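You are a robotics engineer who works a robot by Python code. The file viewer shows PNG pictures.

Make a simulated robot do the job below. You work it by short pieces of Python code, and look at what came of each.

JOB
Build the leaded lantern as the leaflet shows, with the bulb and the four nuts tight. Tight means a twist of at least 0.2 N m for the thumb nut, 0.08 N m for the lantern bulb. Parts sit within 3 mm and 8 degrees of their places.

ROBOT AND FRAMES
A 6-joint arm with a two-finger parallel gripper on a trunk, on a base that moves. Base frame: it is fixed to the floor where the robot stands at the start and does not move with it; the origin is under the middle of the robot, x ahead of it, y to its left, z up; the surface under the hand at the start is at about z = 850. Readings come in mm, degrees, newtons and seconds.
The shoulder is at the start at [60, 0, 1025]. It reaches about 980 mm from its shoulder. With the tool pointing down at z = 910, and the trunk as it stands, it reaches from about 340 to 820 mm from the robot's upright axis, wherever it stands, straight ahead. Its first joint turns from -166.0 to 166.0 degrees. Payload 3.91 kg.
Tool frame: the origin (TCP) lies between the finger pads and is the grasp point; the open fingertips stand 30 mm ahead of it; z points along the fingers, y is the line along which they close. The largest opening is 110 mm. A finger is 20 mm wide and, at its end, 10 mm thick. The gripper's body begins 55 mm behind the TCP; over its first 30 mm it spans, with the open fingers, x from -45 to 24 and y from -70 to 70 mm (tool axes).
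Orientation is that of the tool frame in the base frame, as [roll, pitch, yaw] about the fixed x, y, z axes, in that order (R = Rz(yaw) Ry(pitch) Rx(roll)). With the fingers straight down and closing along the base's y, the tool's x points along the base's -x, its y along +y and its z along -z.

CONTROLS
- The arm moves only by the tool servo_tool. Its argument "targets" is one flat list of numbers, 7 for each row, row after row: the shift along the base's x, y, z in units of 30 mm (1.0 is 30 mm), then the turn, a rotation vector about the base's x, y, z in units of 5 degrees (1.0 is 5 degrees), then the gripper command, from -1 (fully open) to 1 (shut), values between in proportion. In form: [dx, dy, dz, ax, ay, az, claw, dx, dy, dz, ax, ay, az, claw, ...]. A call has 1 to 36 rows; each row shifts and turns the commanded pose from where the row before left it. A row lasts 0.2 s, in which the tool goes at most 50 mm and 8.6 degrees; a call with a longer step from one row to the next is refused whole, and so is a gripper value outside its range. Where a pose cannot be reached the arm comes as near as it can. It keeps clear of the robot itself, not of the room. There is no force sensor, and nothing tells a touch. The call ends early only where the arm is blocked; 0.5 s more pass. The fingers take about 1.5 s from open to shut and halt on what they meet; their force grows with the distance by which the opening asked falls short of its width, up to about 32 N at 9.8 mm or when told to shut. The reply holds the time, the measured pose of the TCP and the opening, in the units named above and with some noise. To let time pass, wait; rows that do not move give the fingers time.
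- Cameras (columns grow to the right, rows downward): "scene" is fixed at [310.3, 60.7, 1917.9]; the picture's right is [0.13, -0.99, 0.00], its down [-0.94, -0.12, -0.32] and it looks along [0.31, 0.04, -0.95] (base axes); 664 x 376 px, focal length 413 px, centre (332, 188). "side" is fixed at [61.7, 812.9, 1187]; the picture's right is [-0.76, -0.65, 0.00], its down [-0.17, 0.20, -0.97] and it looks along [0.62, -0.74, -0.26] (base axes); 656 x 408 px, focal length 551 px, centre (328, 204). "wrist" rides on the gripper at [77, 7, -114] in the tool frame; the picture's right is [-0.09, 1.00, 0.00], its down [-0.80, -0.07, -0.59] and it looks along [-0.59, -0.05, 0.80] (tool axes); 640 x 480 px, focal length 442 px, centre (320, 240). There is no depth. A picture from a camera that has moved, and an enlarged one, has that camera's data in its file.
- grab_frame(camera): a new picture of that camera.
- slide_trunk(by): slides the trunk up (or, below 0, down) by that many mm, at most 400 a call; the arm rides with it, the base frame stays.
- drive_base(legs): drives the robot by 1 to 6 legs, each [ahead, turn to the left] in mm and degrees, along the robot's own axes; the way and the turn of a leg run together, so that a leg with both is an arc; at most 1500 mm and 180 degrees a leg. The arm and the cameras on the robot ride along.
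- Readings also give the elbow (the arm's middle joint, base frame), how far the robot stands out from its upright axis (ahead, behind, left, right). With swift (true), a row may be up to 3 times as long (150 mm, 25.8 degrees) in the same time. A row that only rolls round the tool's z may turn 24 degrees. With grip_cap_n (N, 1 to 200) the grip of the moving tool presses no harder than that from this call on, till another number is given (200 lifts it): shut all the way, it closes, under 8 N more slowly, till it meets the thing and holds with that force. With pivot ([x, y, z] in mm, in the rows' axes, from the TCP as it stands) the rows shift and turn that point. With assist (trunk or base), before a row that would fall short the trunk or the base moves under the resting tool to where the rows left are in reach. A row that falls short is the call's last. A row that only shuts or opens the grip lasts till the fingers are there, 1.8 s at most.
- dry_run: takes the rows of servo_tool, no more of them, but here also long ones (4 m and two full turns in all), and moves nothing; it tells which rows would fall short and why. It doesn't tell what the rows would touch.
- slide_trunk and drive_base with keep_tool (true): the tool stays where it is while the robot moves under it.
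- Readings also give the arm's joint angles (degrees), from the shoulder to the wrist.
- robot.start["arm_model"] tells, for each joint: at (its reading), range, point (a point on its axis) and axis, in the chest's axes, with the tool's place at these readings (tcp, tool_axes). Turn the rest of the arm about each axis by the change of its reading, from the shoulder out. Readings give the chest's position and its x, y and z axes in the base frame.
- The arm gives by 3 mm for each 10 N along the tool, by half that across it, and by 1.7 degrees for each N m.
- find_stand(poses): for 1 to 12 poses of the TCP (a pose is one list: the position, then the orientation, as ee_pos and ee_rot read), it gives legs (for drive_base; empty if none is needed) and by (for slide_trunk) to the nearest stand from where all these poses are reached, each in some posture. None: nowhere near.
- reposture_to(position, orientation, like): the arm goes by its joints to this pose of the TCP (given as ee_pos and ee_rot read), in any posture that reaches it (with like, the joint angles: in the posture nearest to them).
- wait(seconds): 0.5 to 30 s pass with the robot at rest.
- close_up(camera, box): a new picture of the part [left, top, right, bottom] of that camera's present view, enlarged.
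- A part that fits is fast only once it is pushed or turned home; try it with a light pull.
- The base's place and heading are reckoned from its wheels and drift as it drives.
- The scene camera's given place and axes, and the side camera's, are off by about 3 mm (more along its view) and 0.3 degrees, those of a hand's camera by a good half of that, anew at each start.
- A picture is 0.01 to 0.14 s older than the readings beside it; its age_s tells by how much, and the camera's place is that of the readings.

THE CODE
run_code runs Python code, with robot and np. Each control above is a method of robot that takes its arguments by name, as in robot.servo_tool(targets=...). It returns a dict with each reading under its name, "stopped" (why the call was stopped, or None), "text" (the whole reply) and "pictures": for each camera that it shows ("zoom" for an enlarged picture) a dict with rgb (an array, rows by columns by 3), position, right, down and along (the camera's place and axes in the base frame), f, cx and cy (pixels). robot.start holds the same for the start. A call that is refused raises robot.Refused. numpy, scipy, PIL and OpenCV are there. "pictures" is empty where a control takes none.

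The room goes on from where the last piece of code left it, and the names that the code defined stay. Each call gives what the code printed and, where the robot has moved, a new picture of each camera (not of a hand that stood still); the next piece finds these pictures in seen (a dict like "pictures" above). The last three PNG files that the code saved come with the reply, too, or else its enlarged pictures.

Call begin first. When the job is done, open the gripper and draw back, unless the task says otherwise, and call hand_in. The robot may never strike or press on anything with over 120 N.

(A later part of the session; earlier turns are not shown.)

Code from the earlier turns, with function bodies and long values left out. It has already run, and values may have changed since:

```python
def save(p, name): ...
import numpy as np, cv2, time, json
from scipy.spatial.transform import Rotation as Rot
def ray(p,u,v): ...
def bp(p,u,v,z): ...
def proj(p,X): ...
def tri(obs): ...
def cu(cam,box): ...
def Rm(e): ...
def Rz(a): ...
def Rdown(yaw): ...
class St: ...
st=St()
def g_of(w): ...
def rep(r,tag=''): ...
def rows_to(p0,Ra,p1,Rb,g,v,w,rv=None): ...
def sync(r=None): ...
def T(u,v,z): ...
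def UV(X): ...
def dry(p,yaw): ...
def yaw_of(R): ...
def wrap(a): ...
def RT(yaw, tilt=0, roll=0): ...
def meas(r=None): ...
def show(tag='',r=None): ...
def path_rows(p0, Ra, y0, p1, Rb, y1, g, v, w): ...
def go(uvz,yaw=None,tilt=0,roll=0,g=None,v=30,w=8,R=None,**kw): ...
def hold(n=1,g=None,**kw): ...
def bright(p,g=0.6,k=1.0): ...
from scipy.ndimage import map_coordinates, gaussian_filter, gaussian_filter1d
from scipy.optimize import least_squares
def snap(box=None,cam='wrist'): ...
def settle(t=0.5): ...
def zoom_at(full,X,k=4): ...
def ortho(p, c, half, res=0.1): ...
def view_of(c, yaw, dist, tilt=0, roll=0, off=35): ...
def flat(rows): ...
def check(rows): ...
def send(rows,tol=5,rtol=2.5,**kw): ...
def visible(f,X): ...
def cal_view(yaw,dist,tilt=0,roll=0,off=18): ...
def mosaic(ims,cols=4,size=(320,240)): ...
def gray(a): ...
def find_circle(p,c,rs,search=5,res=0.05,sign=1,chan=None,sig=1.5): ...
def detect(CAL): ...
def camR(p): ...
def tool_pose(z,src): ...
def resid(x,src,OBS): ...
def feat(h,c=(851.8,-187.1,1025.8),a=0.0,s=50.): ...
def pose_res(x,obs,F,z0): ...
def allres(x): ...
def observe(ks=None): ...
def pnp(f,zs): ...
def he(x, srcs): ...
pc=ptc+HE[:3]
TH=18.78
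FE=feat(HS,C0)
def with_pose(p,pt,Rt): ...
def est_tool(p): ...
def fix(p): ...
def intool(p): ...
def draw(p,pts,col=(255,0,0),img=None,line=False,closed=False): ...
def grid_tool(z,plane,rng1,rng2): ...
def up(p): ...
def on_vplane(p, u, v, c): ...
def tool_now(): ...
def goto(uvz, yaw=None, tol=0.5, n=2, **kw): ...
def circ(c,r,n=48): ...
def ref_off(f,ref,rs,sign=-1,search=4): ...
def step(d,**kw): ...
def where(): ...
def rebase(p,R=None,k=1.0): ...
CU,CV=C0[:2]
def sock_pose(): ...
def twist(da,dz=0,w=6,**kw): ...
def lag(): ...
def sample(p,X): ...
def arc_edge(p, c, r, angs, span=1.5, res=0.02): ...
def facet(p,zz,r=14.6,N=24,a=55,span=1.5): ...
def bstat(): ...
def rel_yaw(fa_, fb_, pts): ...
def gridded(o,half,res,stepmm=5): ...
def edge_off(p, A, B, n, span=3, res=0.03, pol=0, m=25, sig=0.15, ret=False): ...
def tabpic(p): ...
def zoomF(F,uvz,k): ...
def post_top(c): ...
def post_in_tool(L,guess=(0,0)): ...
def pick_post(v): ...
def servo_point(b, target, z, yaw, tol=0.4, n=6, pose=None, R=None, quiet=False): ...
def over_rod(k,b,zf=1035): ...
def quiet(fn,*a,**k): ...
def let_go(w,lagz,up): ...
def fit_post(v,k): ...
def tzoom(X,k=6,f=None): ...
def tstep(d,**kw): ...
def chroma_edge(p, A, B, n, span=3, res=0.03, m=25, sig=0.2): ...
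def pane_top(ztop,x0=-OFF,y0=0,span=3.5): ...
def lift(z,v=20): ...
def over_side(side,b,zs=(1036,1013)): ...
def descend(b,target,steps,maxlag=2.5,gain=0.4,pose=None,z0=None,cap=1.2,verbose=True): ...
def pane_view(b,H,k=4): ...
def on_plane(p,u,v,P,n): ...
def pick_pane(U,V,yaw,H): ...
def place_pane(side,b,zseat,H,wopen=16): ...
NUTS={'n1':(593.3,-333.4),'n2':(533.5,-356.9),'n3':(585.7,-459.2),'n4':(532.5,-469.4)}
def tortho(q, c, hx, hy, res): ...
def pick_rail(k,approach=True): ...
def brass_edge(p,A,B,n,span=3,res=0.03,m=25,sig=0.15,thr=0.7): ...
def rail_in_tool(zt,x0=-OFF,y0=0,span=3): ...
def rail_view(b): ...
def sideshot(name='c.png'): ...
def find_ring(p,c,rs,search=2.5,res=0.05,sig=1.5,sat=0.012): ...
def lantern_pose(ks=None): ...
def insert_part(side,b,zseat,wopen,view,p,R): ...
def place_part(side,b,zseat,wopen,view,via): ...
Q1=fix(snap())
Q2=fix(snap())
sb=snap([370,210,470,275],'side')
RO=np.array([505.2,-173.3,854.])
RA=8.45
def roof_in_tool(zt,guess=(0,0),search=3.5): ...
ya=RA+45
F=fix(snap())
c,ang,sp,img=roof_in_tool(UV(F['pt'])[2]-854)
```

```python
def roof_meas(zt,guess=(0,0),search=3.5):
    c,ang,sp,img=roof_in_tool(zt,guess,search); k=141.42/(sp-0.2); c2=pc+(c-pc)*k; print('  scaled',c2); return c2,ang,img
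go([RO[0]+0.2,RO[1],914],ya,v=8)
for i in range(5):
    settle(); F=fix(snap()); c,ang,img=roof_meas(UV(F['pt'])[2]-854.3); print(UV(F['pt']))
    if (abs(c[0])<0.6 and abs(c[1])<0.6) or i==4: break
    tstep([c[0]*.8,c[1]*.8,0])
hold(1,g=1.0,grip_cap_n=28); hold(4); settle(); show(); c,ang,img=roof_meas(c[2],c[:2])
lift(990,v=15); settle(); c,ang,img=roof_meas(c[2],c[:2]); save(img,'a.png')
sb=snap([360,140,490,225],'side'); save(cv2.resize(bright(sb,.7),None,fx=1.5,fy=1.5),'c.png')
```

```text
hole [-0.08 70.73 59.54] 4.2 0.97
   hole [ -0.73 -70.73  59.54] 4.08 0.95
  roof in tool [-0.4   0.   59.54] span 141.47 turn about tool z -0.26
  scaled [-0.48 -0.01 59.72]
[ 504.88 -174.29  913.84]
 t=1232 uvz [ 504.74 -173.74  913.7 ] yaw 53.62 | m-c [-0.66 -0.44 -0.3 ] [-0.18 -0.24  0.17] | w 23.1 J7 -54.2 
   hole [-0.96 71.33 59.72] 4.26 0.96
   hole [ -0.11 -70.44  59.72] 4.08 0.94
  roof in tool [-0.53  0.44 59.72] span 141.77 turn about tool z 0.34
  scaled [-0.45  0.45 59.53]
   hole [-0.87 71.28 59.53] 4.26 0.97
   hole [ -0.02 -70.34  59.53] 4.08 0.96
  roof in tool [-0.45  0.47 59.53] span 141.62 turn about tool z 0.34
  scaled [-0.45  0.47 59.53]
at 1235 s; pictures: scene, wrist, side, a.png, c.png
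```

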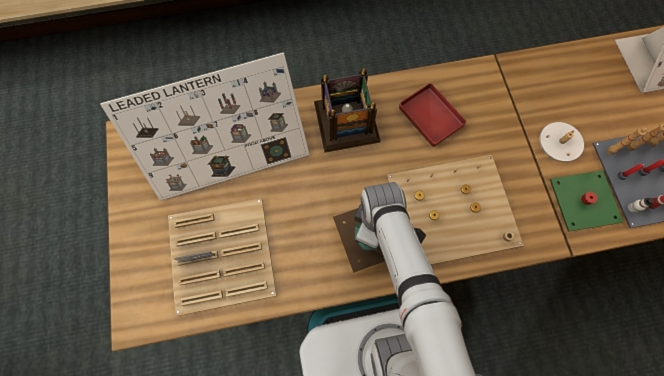

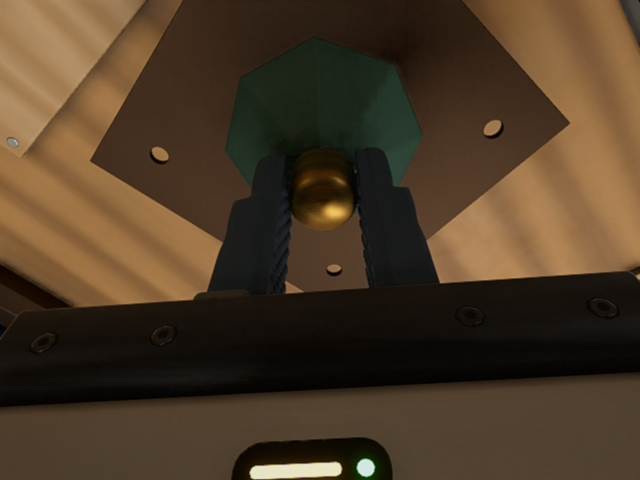

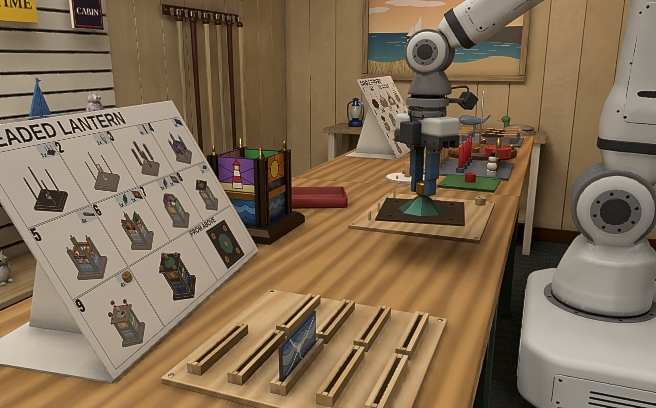

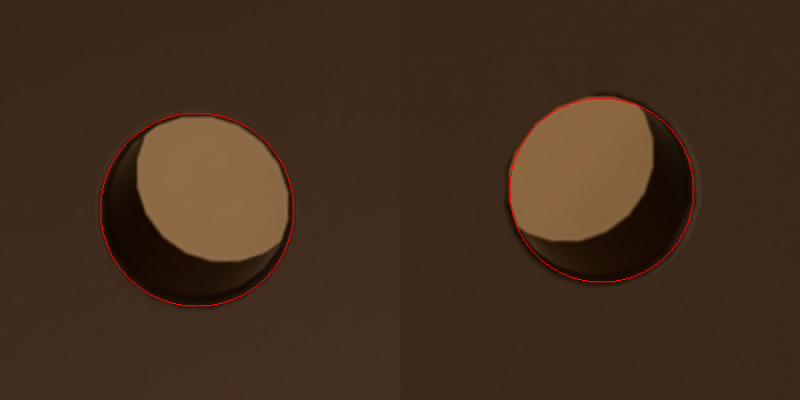

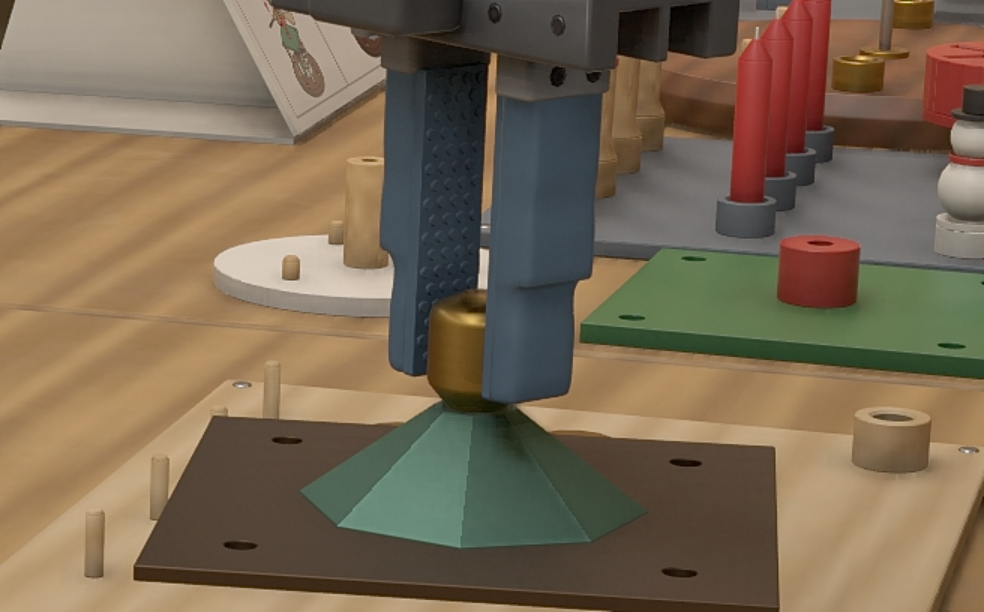

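```python
rb=np.array([c[0],c[1],c[2]+4]); ry=45+ang
go([540,-180,1100],ry); go([620,-185,1130],ry)
r=robot.slide_trunk(by=190,keep_tool=True); print(r['trunk travel left (down, up)'],r['chest position']); st.last=r; settle(); p,R=est_tool(snap()); rebase(UV(p),R)
go([740,-189,1125],ry); p,R,F=lantern_pose(); rebase(p,R,0.8)
c,ang,img=roof_meas(c[2],c[:2])
```

```text
[-588.0, 22.0] [200.0, -110.0, 1162.5]
  pnp [('FR', 0.99)] res 0.00 true [ 741.08 -188.45 1123.45] read [ 741.29 -188.79 1123.6 ] true-cmd [ 1.08  0.55 -1.55] [ 0.25 -0.31  0.05]
   hole [-0.82 71.31 59.53] 4.26 0.97
   hole [ -0.02 -70.21  59.53] 4.14 0.92
  roof in tool [-0.42  0.55 59.53] span 141.52 turn about tool z 0.32
  scaled [-0.48  0.55 59.65]
at 1244 s; pictures: scene, wrist, side, 3985_zoom.png, 3986_zoom.png, 3987_zoom.png
```

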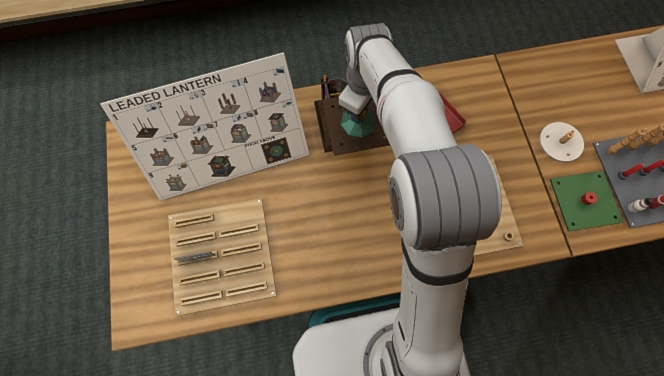

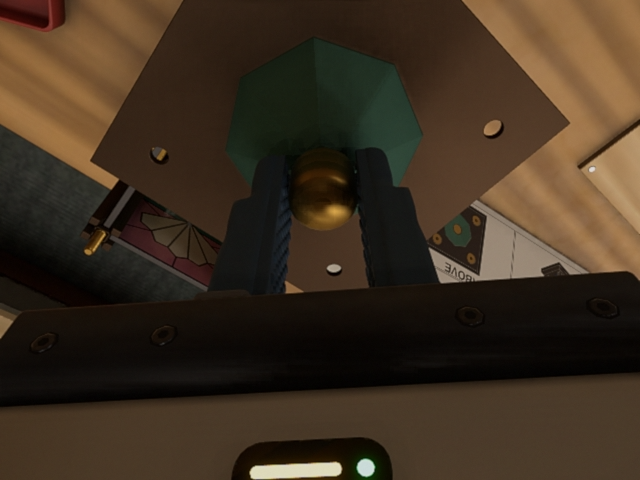

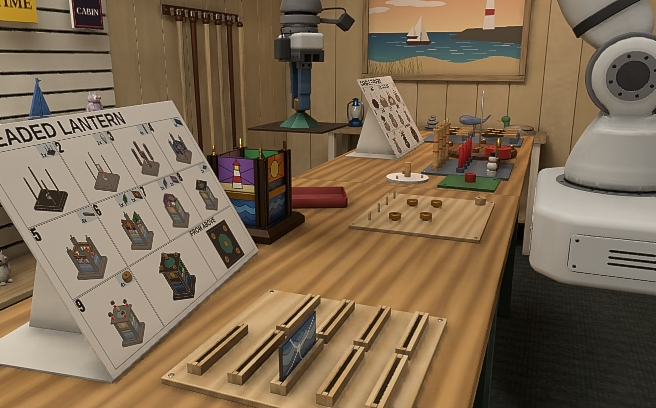

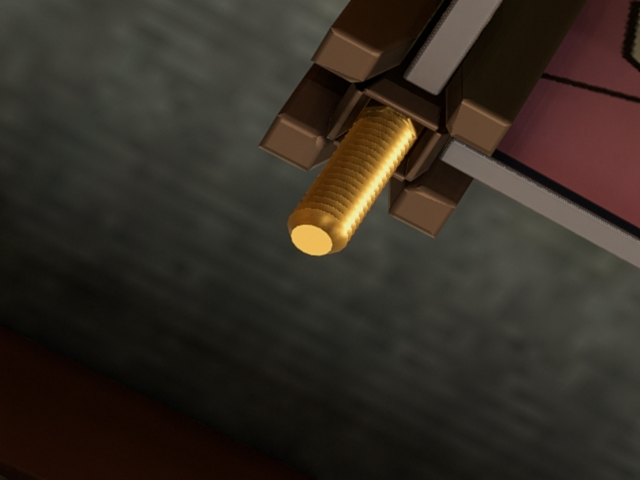

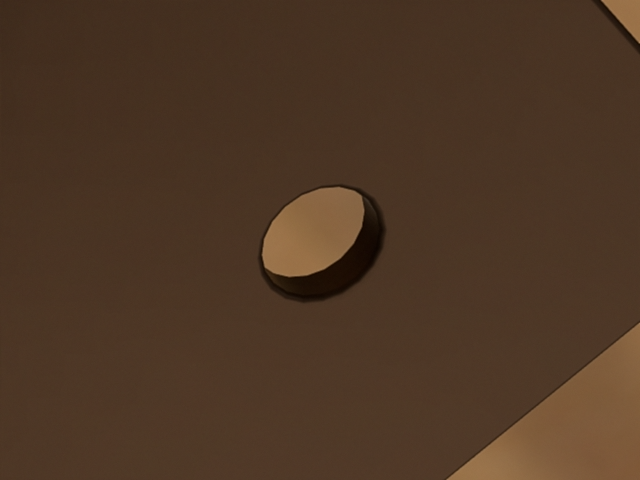

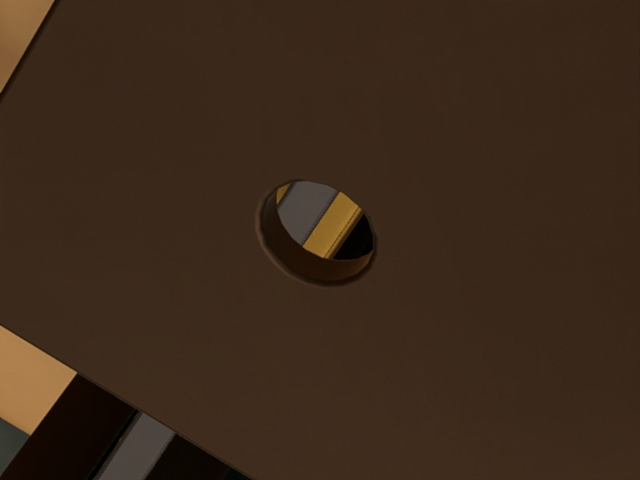

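```python
def read_pose():
    settle(); F=fix(snap()); st.nobs=0; return UV(F['pt']),F['Rt'],F
def holes_view(F):
    ims=[]
    for k in ('NL','FR','FL'):
        z=zoomF(F,FE[k],6); img=draw(z,circ(FE[k],2),img=bright(z,.7),line=True); u,v=proj(z,T(*FE[k])).astype(int); ims.append(cv2.resize(img[max(0,v-110):v+110,max(0,u-110):u+110],(440,440)))
    return np.hstack(ims)
tp=np.array([CU,CV,1045])-UV(RT(ry)@rb); go([tp[0],tp[1],1125],ry); go(tp,ry,v=10)
p,R,F=read_pose(); rebase(p,R,0.7); tp[2]-=15; go(tp,ry,v=6)
p,R,F=servo_point(rb,(CU,CV),1029,ry,tol=0.5,pose=read_pose); print('yaw',wrap(yaw_of(R)-TH)-ang, UV(Rot.from_matrix(R@RT(ry).T).as_rotvec(degrees=True)))
save(holes_view(F),'a.png'); sb=snap([195,115,305,185],'side'); save(cv2.resize(bright(sb,.7),None,fx=1.5,fy=1.5),'c.png')
```

```text
point [ 850.42 -189.62 1030.87] err [-0.51 -0.24  1.87]
   point [ 850.62 -189.93 1029.51] err [-0.31 -0.55  0.51]
   point [ 850.62 -189.93 1029.51] err [-0.31 -0.55  0.51]
   point [ 850.97 -189.25 1028.85] err [ 0.05  0.14 -0.15]
yaw 45.06595763387315 [-0.26  0.11  0.05]
at 1251 s; pictures: scene, wrist, side, a.png, c.png
```

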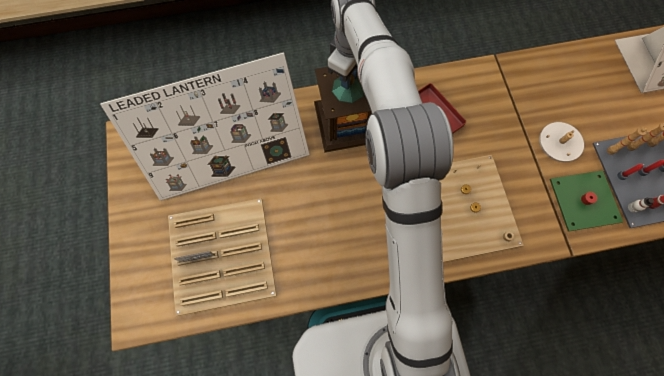

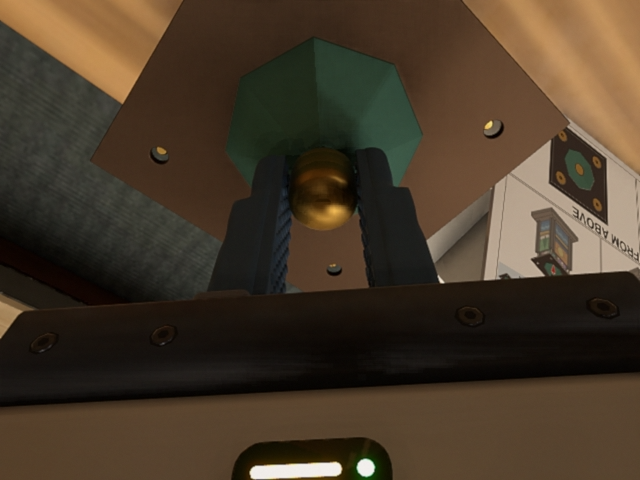

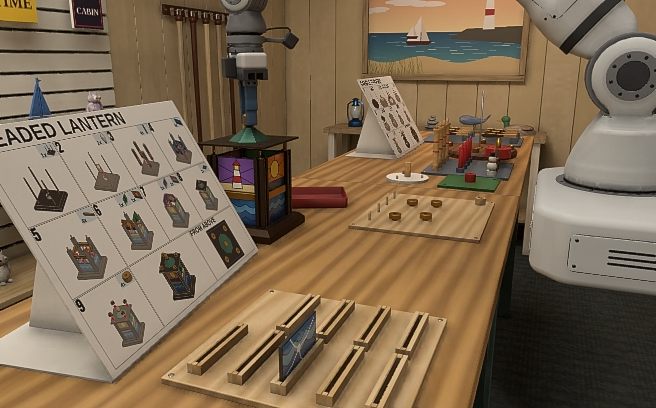

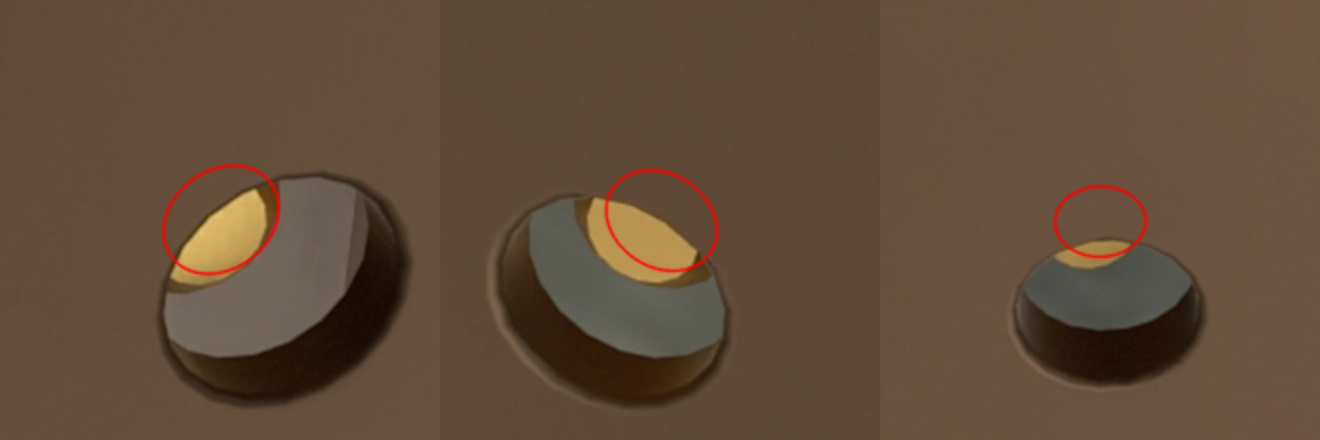

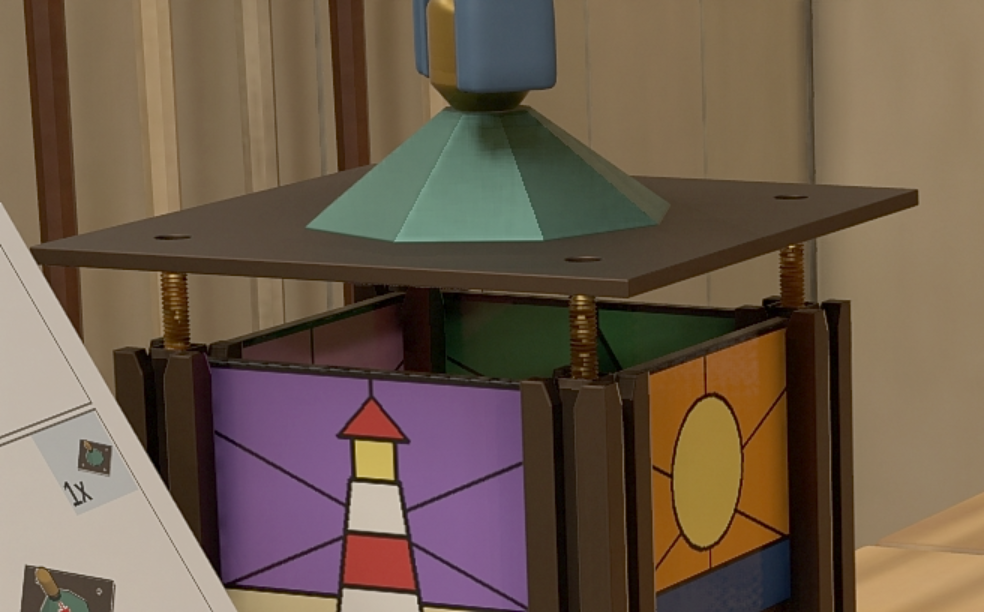

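```python
z0=np.clip(p[2]-st.pos[2],-1.5,1.5)*0.6
ok,p,R,F=descend(rb,(CU,CV),[3,3,3],z0=z0,maxlag=2.4,gain=0,pose=read_pose); assert ok
ok,p,R,F=descend(rb,(CU,CV),[4,4,2,1.5,1.5,1.5,1.5,1.5],z0=z0,maxlag=2.8,gain=0.3,cap=0.7)
save(holes_view(F),'a.png'); sb=snap([195,115,305,185],'side'); save(cv2.resize(bright(sb,.7),None,fx=1.5,fy=1.5),'c.png')
```

```text
z 1026.2 err [0.75 0.71] lag 0.9 true-cmd [-0.1  -0.13] rot [-0.27  0.1   0.02] 0
   z 1022.3 err [ 0.29 -0.54] lag -0.1 true-cmd [-0.54 -1.41] rot [-0.25  0.12  0.02] 0
   z 1019.4 err [0.08 0.43] lag 0.1 true-cmd [-0.75 -0.36] rot [-0.31  0.11  0.01] 0
   z 1015.0 err [0.81 0.01] lag -0.3 true-cmd [-0.03 -0.8 ] rot [-0.29  0.1   0.02] 2
   z 1011.1 err [0.68 0.13] lag -0.3 true-cmd [ 0.12 -0.65] rot [-0.32  0.14  0.01] 2
   z 1009.0 err [ 0.41 -0.69] lag -0.3 true-cmd [ 0.15 -1.56] rot [-0.24  0.22  0.07] 2
   z 1008.4 err [-0.25 -0.37] lag 0.6 true-cmd [-0.53 -1.49] rot [-0.2   0.09  0.05] 2
   z 1008.0 err [-0.27 -0.42] lag 1.7 true-cmd [-0.71 -1.41] rot [-0.33 -0.05  0.05] 2
   z 1008.0 err [-0.52 -0.32] lag 3.2 true-cmd [-1.01 -1.4 ] rot [-0.36 -0.09  0.06] 2
   resistance
at 1261 s; pictures: scene, wrist, side, a.png, c.png
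```

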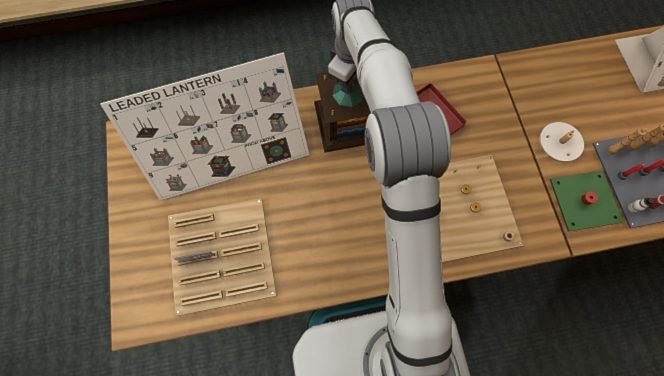

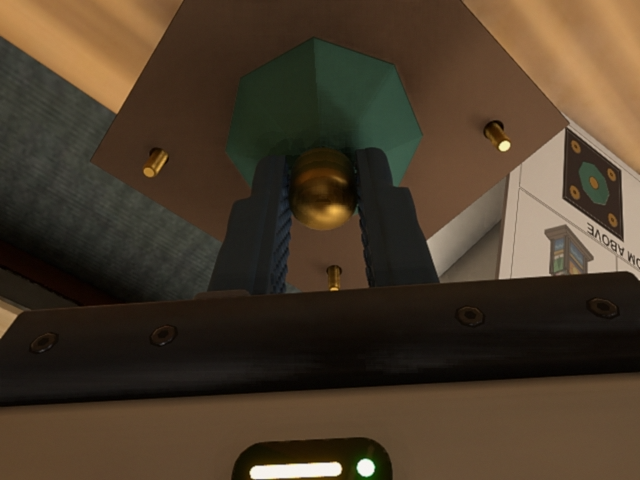

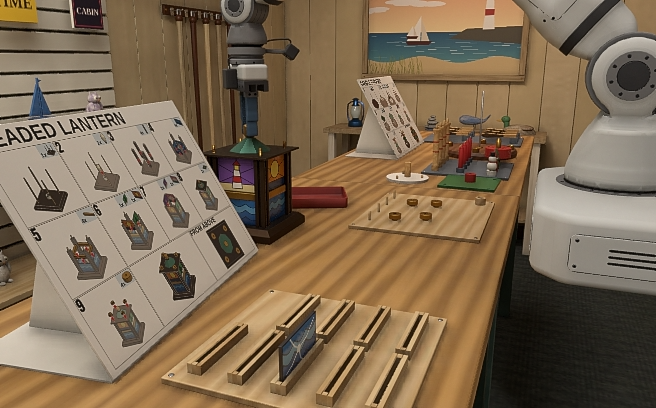

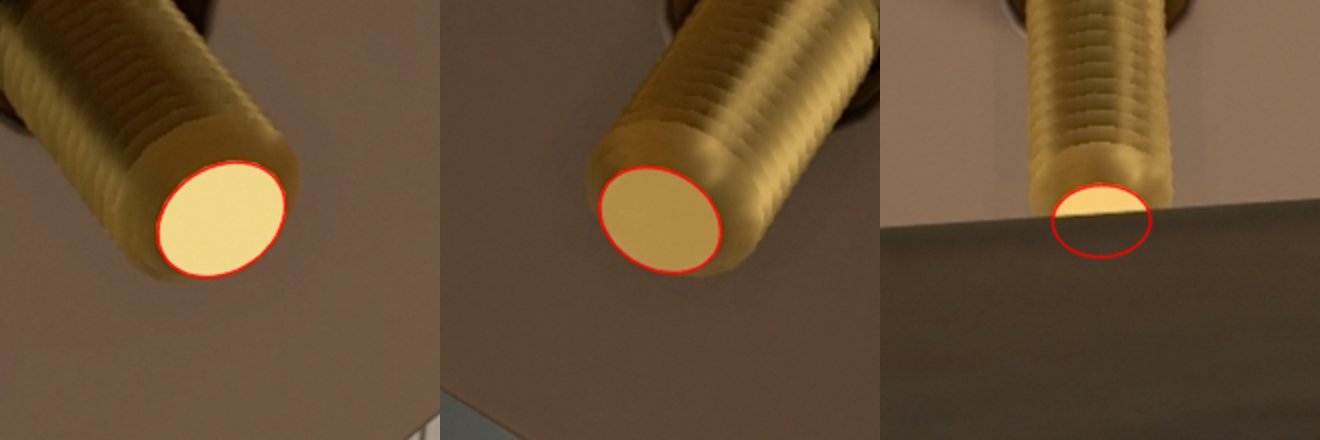

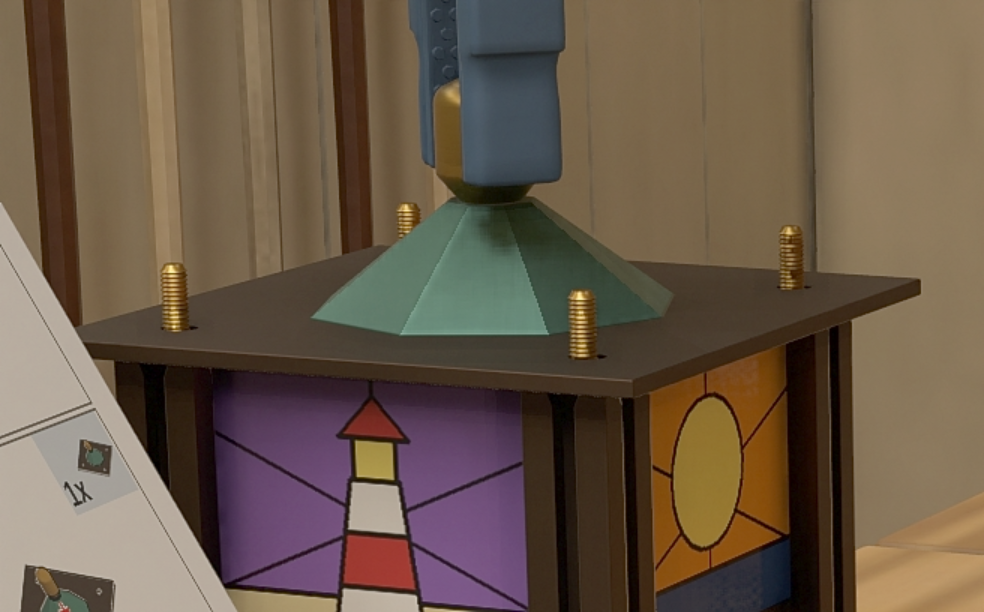

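```python
let_go(40,3.2,1140)
go([700,-280,1140],20); u,v=NUTS['n2']; go([u,v,1000],0,g=g_of(38)); go([u,v,925],0,v=15); settle(); F=fix(snap()); rebase(UV(F['pt']),F['Rt'],0.7); zt=UV(F['pt'])[2]-871.8; print(UV(F['pt']))
qa=tzoom([0,0,zt]); save(np.hstack([tortho(qa,[0,0,zt],15,15,0.05),cv2.resize(bright(qa,.8),(800,600))]),'a.png')
```

```text
[ 532.97 -357.15  924.8 ]
at 1271 s; pictures: scene, wrist, side, a.png
```

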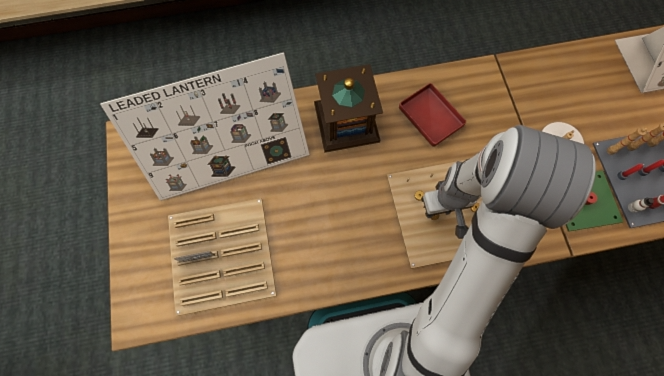

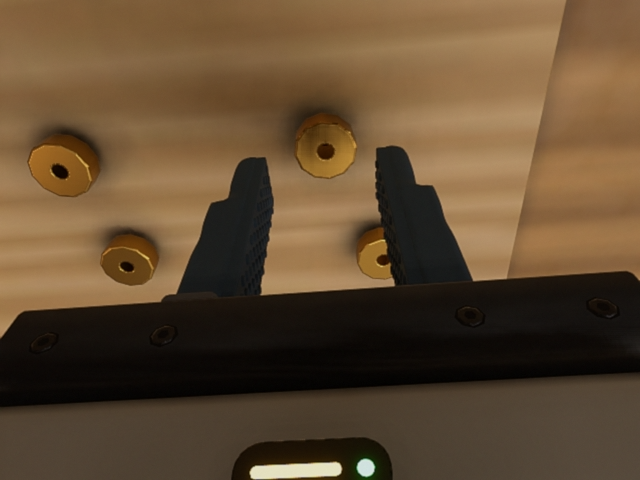

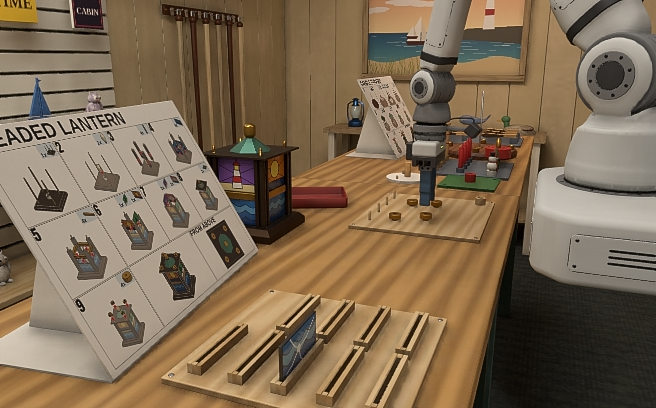

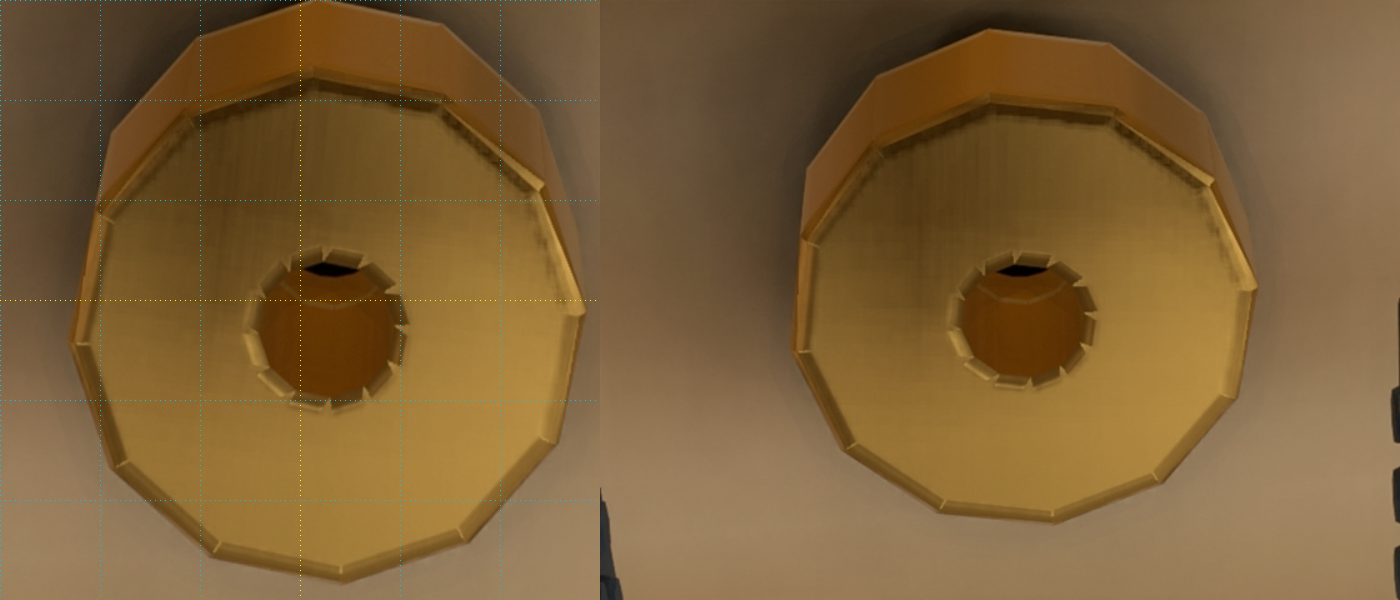

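```python
def nut_fit(zt,c0=(0,0),arc=70,span=3.0,a=None,near=False):
    a=a or tzoom([c0[0],c0[1],zt+2],5); c=np.array(c0,float)
    for it,sp in enumerate((span,1.2)):
        angs=np.radians(np.arange(180-arc,180+arc+.1,1.5)); s=np.arange(12.7-sp,12.7+sp,0.03)
        X=np.stack([c[0]+s[None]*np.cos(angs)[:,None],c[1]+s[None]*np.sin(angs)[:,None],np.full((len(angs),len(s)),zt+0.4)],-1)
        I=gaussian_filter1d(sample(a,X),0.7,axis=0)+6; ch=np.log(I[...,0]/I[...,2]); G=-gaussian_filter1d(ch,5,axis=1,order=1)/0.03; j=G.argmax(1); w=G.max(1)
        P=X[np.arange(len(j)),j][:,:2][w>0.4]
        def res(x):
            d=P-x[:2]; th=np.degrees(np.arctan2(d[:,1],d[:,0])); return np.hypot(*d.T)*np.cos(np.radians((th-x[2]+15)%30-15))-12.5
        sols=[least_squares(res,[*c,ph],loss='cauchy',f_scale=0.08) for ph in (-12,-6,0,6,12)]; S_=min(sols,key=lambda s:s.cost); c=S_.x[:2]
    ph=(S_.x[2]+15)%30-15; t=np.radians(ph+15+30*np.arange(13)); rr=12.5/np.cos(np.radians(15))
    img=draw(a,np.c_[c[0]+rr*np.cos(t),c[1]+rr*np.sin(t),np.full(13,zt+0.4)],img=bright(a,.8),line=True)
    t=np.radians(np.arange(0,361,15)); img=draw(a,np.c_[c[0]+3.3*np.cos(t),c[1]+3.3*np.sin(t),np.full(25,zt+0.5)],(0,255,0),img=img,line=True)
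    q=float(np.median(np.abs(S_.fun)))
    return np.array([c[0],c[1],zt]),float(ph),q,img
NTOP=871.8
c,ph,q,img=nut_fit(zt); print(c,ph,q)
def centre_nut(c,ph,F):
    cw=UV(F['pt']+F['Rt']@c); ya=wrap(yaw_of(F['Rt'])-TH)-ph
    go([cw[0],cw[1],915],ya,v=10); go([cw[0],cw[1],891.8],ya,v=6); zs=[]
    for i in range(8):
        settle(); F=fix(snap()); zz=UV(F['pt'])[2]; c,ph,q,img=nut_fit(zz-NTOP,span=2.5); print('  nut',c,'ph %.1f q %.3f'%(ph,q))
        e=np.array([c[0],c[1]-0.2,zz-891.8])
        if (abs(e[0])<0.35 and abs(e[1])<0.7 and abs(e[2])<1.1) or i==7: break
        tstep(e*np.array([0.85,0.8,0.7]))
    return c,img
c,img2=centre_nut(c,ph,F); save(np.hstack([img,img2]),'a.png')
```

```text
[-1.46  1.34 53.  ] 11.184206490059658 0.01377473957190034
  nut [ 0.07 -0.7  21.1 ] ph -0.2 q 0.014
  nut [ 0.17  0.28 19.96] ph -0.2 q 0.013
at 1275 s; pictures: scene, wrist, side, a.png
```

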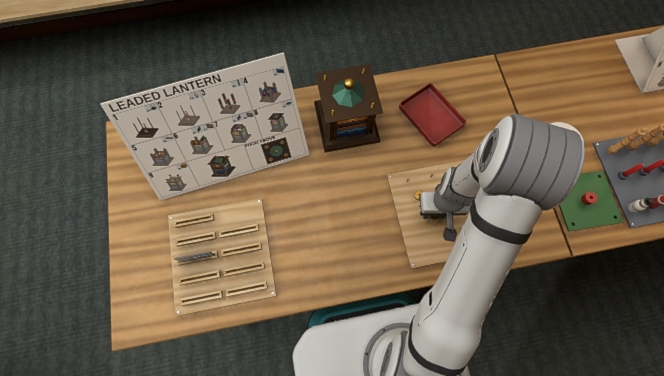

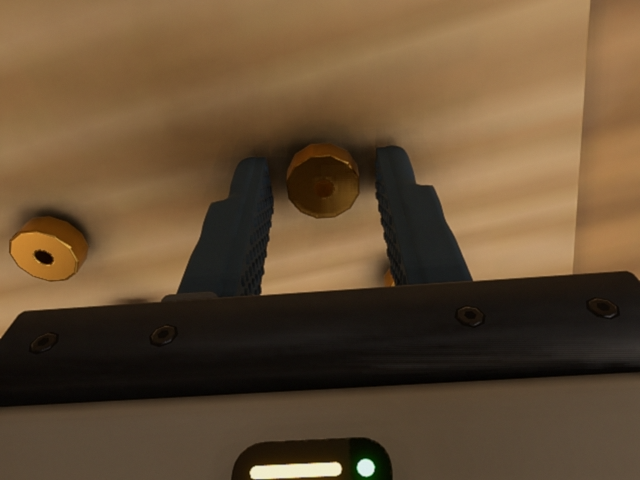

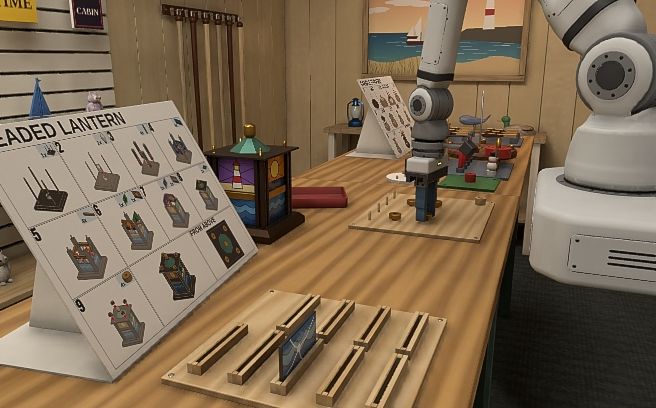

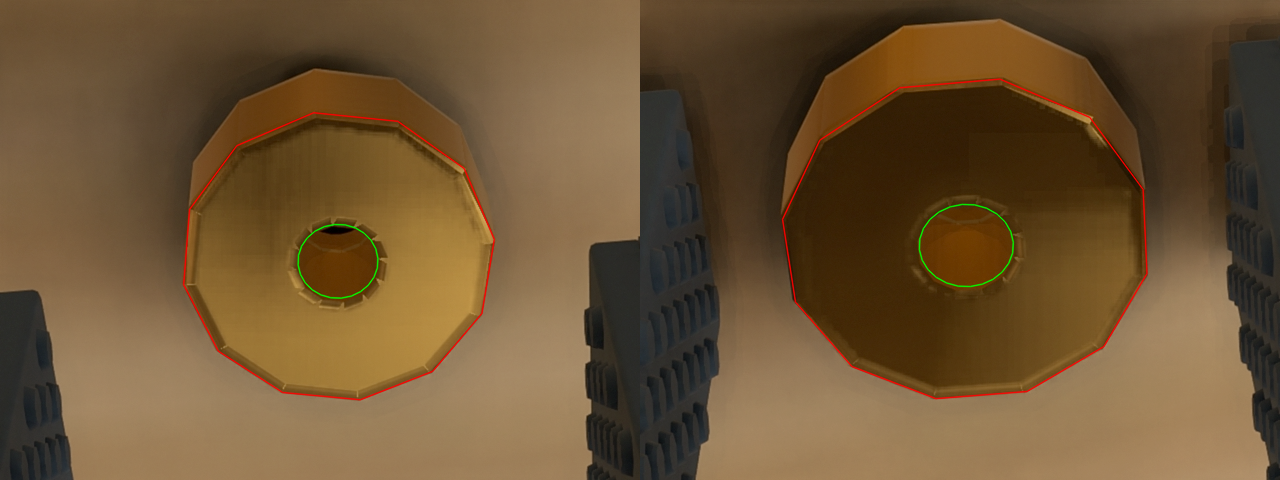

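```python
NH=14.0
def grip_nut(c):
    hold(1,g=1.0,grip_cap_n=15); hold(4); settle(); w=st.last['gripper_width']; assert 22<w<27
    zt=(c[2]+UV(fix(snap())['pt'])[2]-NTOP)/2
    lift(960); settle(); c,ph,q,img=nut_fit(zt,arc=55,span=2); print('  held nut',c,'ph %.1f q %.3f'%(ph,q),'w',w)
    return np.array([c[0],c[1],zt+NH]),img
YOFF={'FL':2.8,'NL':3.0,'FR':-5.6,'NR':-6.5}
def over_tip(k,b):
    X=FE[k]; ya=164+YOFF[k]; u=UV(st.pos)
    go([u[0],u[1],1130]); go([700,-280,1135],60); go([780,-220,1135],ya)
    tp=np.array([X[0],X[1],1056])-UV(RT(ya)@b); go([tp[0],tp[1],1135],ya); go(tp,ya,v=15); p,R,F=lantern_pose(); rebase(p,R,0.8)
    tp[2]=1030+b[2]; go(tp,ya,v=8)
    return servo_point(b,X,1029.5,ya,tol=0.35,n=8)
b,img=grip_nut(c); save(img,'a.png')
p,R,F=over_tip('FL',b)
def nutside(k,name='c.png'):
    D=snap(cam='side'); z=zoom_at(D,T(*FE[k])+[0,0,0],6); im=bright(z,.7)[104:304,168:488]; im=cv2.resize(im,None,fx=3,fy=3,interpolation=cv2.INTER_CUBIC); save(im,name); return z
nutside('FL')
```

```text
held nut [-0.83  0.14 19.77] ph 0.1 q 0.013 w 24.1
  pnp [('NR', 0.69), ('FL', 0.75), ('FR', 0.98)] res 0.01 true [ 901.85 -139.36 1090.28] read [ 901.6  -139.81 1091.01] true-cmd [0.09 0.08 0.51] [ 0.15 -0.14  0.  ]
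  pnp [('FR', 0.96)] res 0.00 true [ 902.18 -138.76 1064.01] read [ 902.28 -138.66 1063.92] true-cmd [0.42 0.68 0.24] [ 0.11 -0.09  0.02]
   point [ 901.4  -138.64 1030.24] err [0.47 0.75 0.74]
  pnp [('FR', 0.97)] res 0.00 true [ 901.63 -139.42 1063.91] read [ 901.74 -139.45 1063.86] true-cmd [0.26 0.65 0.76] [ 0.05 -0.11  0.02]
   point [ 900.86 -139.34 1030.14] err [-0.07  0.05  0.64]
at 1293 s; pictures: scene, wrist, side, a.png, c.png
```

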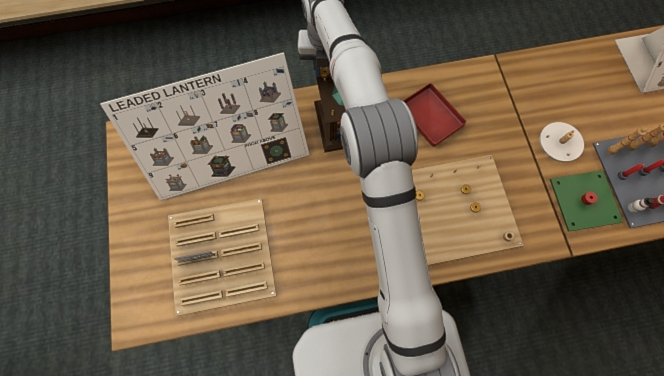

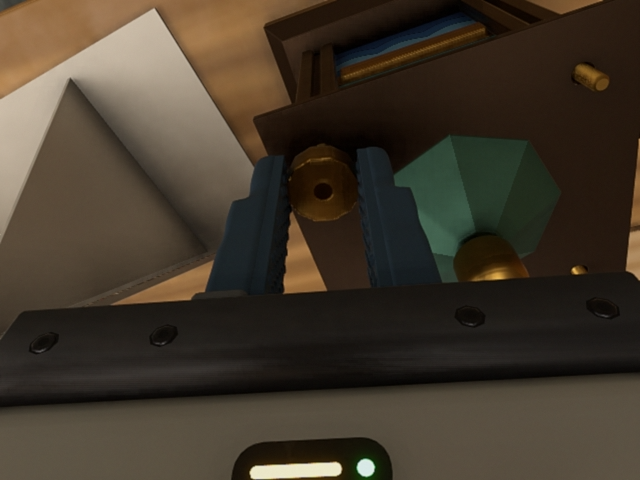

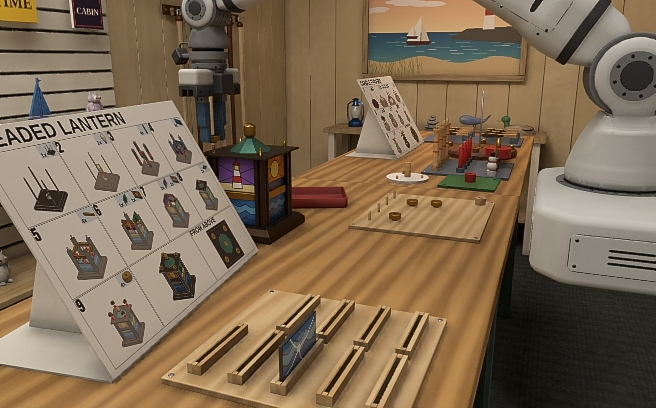

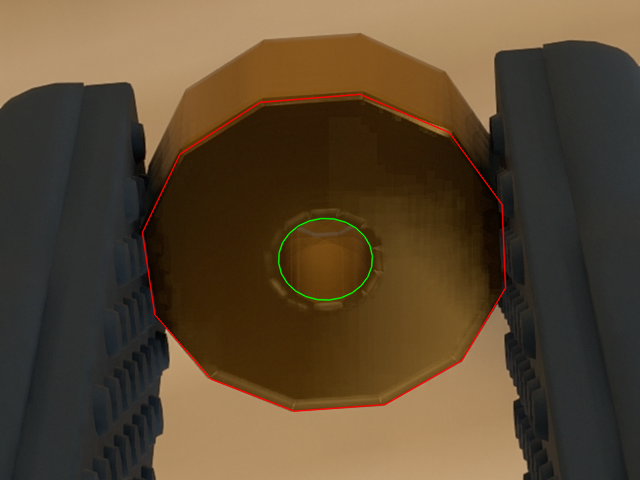

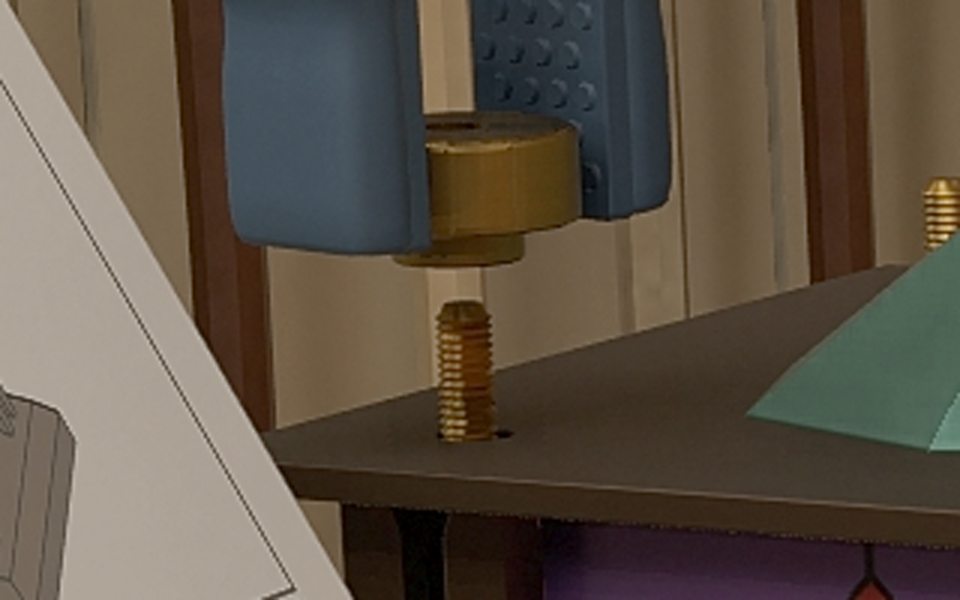

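```python
b=np.array([-0.25,0.14,32.7]); k='FL'; ya=st.yaw
p,R,F=servo_point(b,FE[k],1028.5,ya,tol=0.35,n=8)
z0=np.clip(p[2]-st.pos[2],-1.5,1.5)*0.7
ok,p,R,F=descend(b,FE[k],[2,1.5,1.5,1.5,1.5,1.5,1.5,1.5,1.5,1.5,1.5],z0=z0,maxlag=1.9,gain=0.3,cap=0.6)
nutside('FL')
```

```text
pnp [('FR', 0.96)] res 0.00 true [ 901.59 -139.45 1063.87] read [ 901.69 -139.43 1063.81] true-cmd [0.22 0.63 0.73] [ 0.05 -0.11  0.02]
   point [ 901.37 -139.5  1031.17] err [ 0.45 -0.12  2.67]
  pnp [('FR', 0.96)] res 0.00 true [ 900.7  -139.33 1061.2 ] read [ 900.16 -139.4  1061.5 ] true-cmd [-0.28  0.65  0.33] [ 0.06 -0.12  0.02]
   point [ 900.5  -139.37 1028.5 ] err [-0.43  0.01 -0.  ]
  pnp [('FR', 0.96)] res 0.00 true [ 900.75 -139.34 1061.15] read [ 900.21 -139.41 1061.45] true-cmd [-0.6   0.65  0.28] [ 0.06 -0.12  0.02]
   point [ 900.54 -139.38 1028.45] err [-0.38 -0.   -0.05]
  pnp [('FR', 0.96)] res 0.00 true [ 901.09 -139.33 1060.66] read [ 900.54 -139.37 1060.95] true-cmd [-0.59  0.66 -0.25] [ 0.06 -0.12  0.02]
   point [ 900.88 -139.38 1027.96] err [-0.05  0.01 -0.54]
   z 1026.9 err [0.34 0.24] lag 0.8 true-cmd [-0.23  0.89] rot [ 0.05 -0.16  0.06] 1
   z 1025.7 err [0.86 0.43] lag 1.2 true-cmd [0.3  1.06] rot [ 0.1  -0.16 -0.  ] 1
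   z 1023.8 err [ 0.25 -0.27] lag 0.8 true-cmd [-0.01  0.47] rot [ 0.14 -0.08 -0.02] 1
   z 1023.0 err [ 0.42 -0.41] lag 1.4 true-cmd [0.12 0.35] rot [ 0.08 -0.15  0.  ] 1
   z 1021.2 err [-0.07 -0.26] lag 1.2 true-cmd [-0.25  0.4 ] rot [ 0.05 -0.17  0.07] 1
   z 1018.8 err [-0.25 -0.76] lag 0.3 true-cmd [-0.43 -0.13] rot [ 0.09 -0.16  0.02] 1
   z 1017.3 err [1.5  0.36] lag 0.3 true-cmd [1.34 0.92] rot [-0.19 -0.12 -0.57] 2
   z 1016.4 err [ 0.52 -0.06] lag 0.9 true-cmd [0.51 0.36] rot [ 0.07 -0.25  0.1 ] 2
   z 1016.4 err [ 0.46 -0.04] lag 2.4 true-cmd [0.37 0.37] rot [ 0.09 -0.37  0.04] 2
   resistance
at 1305 s; pictures: scene, wrist, side, c.png
```

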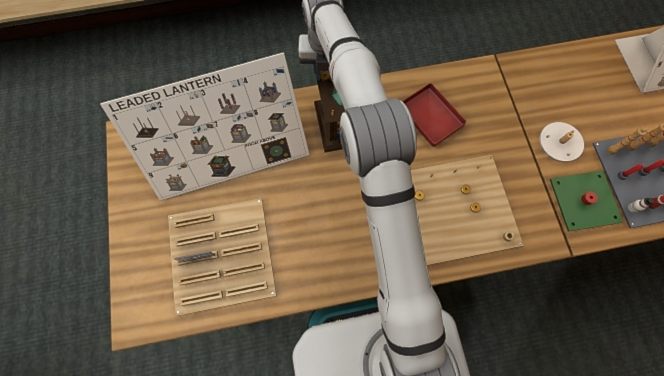

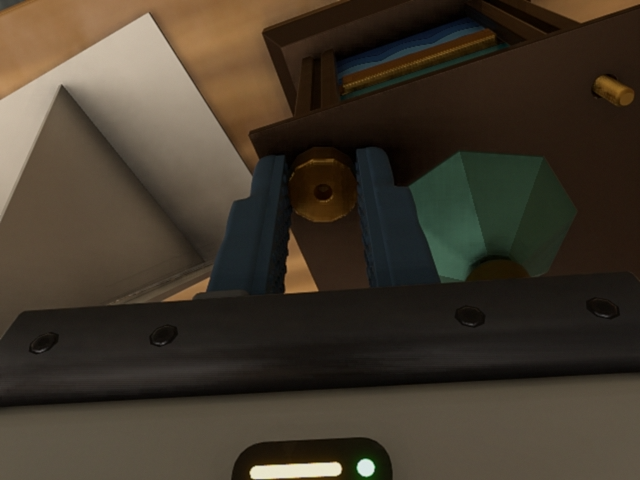

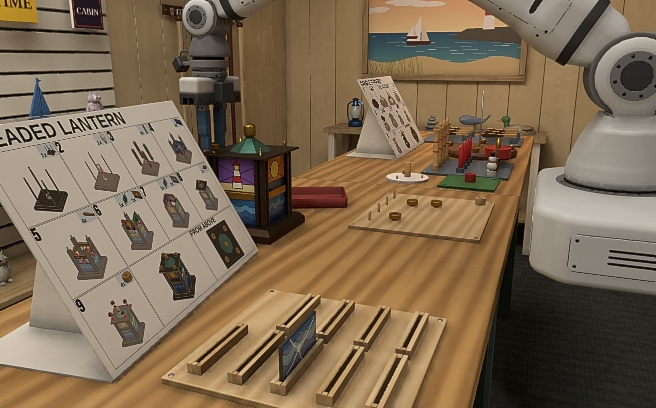

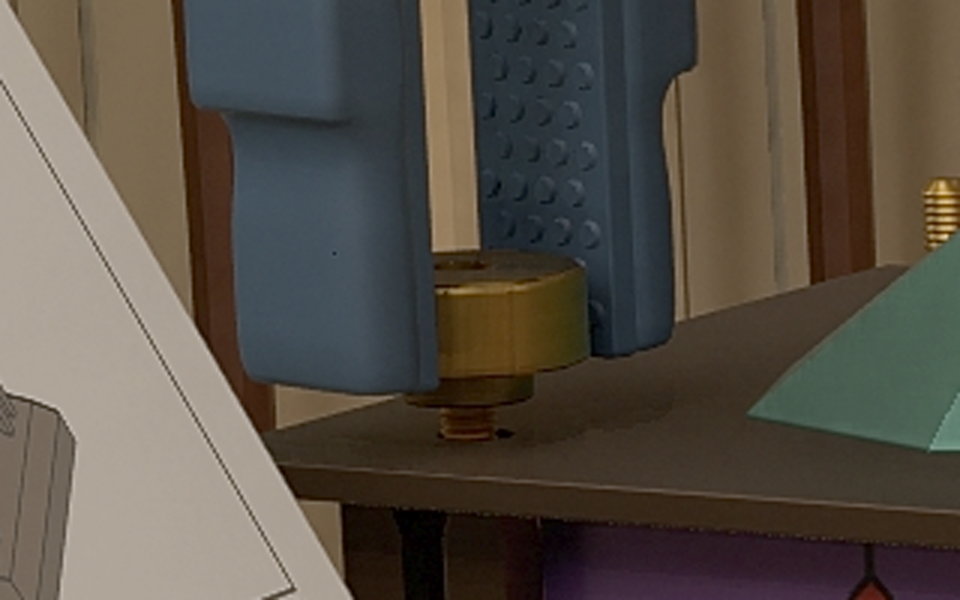

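```python
PITCH=1.3
def nstat(k,zt=None):
    settle(); f=snap(); F=fix(f); p=UV(F['pt']); zt=st.nzt if zt is None else zt
    c,ph,q,img=nut_fit(zt,arc=55,span=2.2); lg=UV(Rot.from_matrix(F['Rt']@st.R.T).as_rotvec(degrees=True))
    print('yaw %6.1f'%st.yaw,'tool-rod',p-FE[k],'m-c',p-UV(st.pos),'lag',lg,'nut',c[:2],'ph %.1f q %.3f'%(ph,q),'w',st.last['gripper_width'])
    return p,ph,img
st.nzt=18.7; step([0,0,0.5])
p,ph0,img=nstat(k)
for i in range(6):
    twist(-55,-55/360*PITCH,w=8); p,ph,img=nstat(k)
    if abs((ph-ph0+15)%30-15)>3: print('slip'); break
save(img,'a.png'); nutside(k)
```

```text
yaw  166.8 tool-rod [ 0.53 -0.4  22.77] m-c [ 0.38 -0.02  1.7 ] lag [ 0.1  -0.39  0.07] nut [ 0.2  -0.05] ph 4.8 q 0.287 w 23.5
yaw  111.8 tool-rod [-0.01 -0.63 22.98] m-c [-0.16 -0.25  2.11] lag [-0.17 -0.05 -0.18] nut [-0.52  0.15] ph 5.6 q 0.018 w 23.5
yaw   56.8 tool-rod [-0.07  0.03 22.73] m-c [-0.22  0.41  2.06] lag [-0.11  0.06 -0.34] nut [-0.49  0.29] ph 5.0 q 0.026 w 23.5
yaw    1.8 tool-rod [-0.49 -0.15 22.29] m-c [-0.64  0.23  1.82] lag [ 0.02  0.15 -0.24] nut [-0.48  0.13] ph 5.5 q 0.024 w 23.5
yaw  -53.2 tool-rod [-0.8   0.71 21.36] m-c [-0.95  1.09  1.09] lag [-0.   -0.12 -0.32] nut [ 0.17 -0.52] ph 6.1 q 0.041 w 23.5
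yaw -108.2 tool-rod [ 0.08 -0.18 22.09] m-c [-0.07  0.2   2.01] lag [ 0.06 -0.33 -0.17] nut [-0.34  0.18] ph 6.0 q 0.023 w 23.5
yaw -163.2 tool-rod [ 0.58 -0.1  21.5 ] m-c [0.43 0.28 1.62] lag [ 0.05 -0.25 -0.24] nut [-0.35  0.12] ph 5.9 q 0.025 w 23.5
at 1320 s; pictures: scene, wrist, side, a.png, c.png
```

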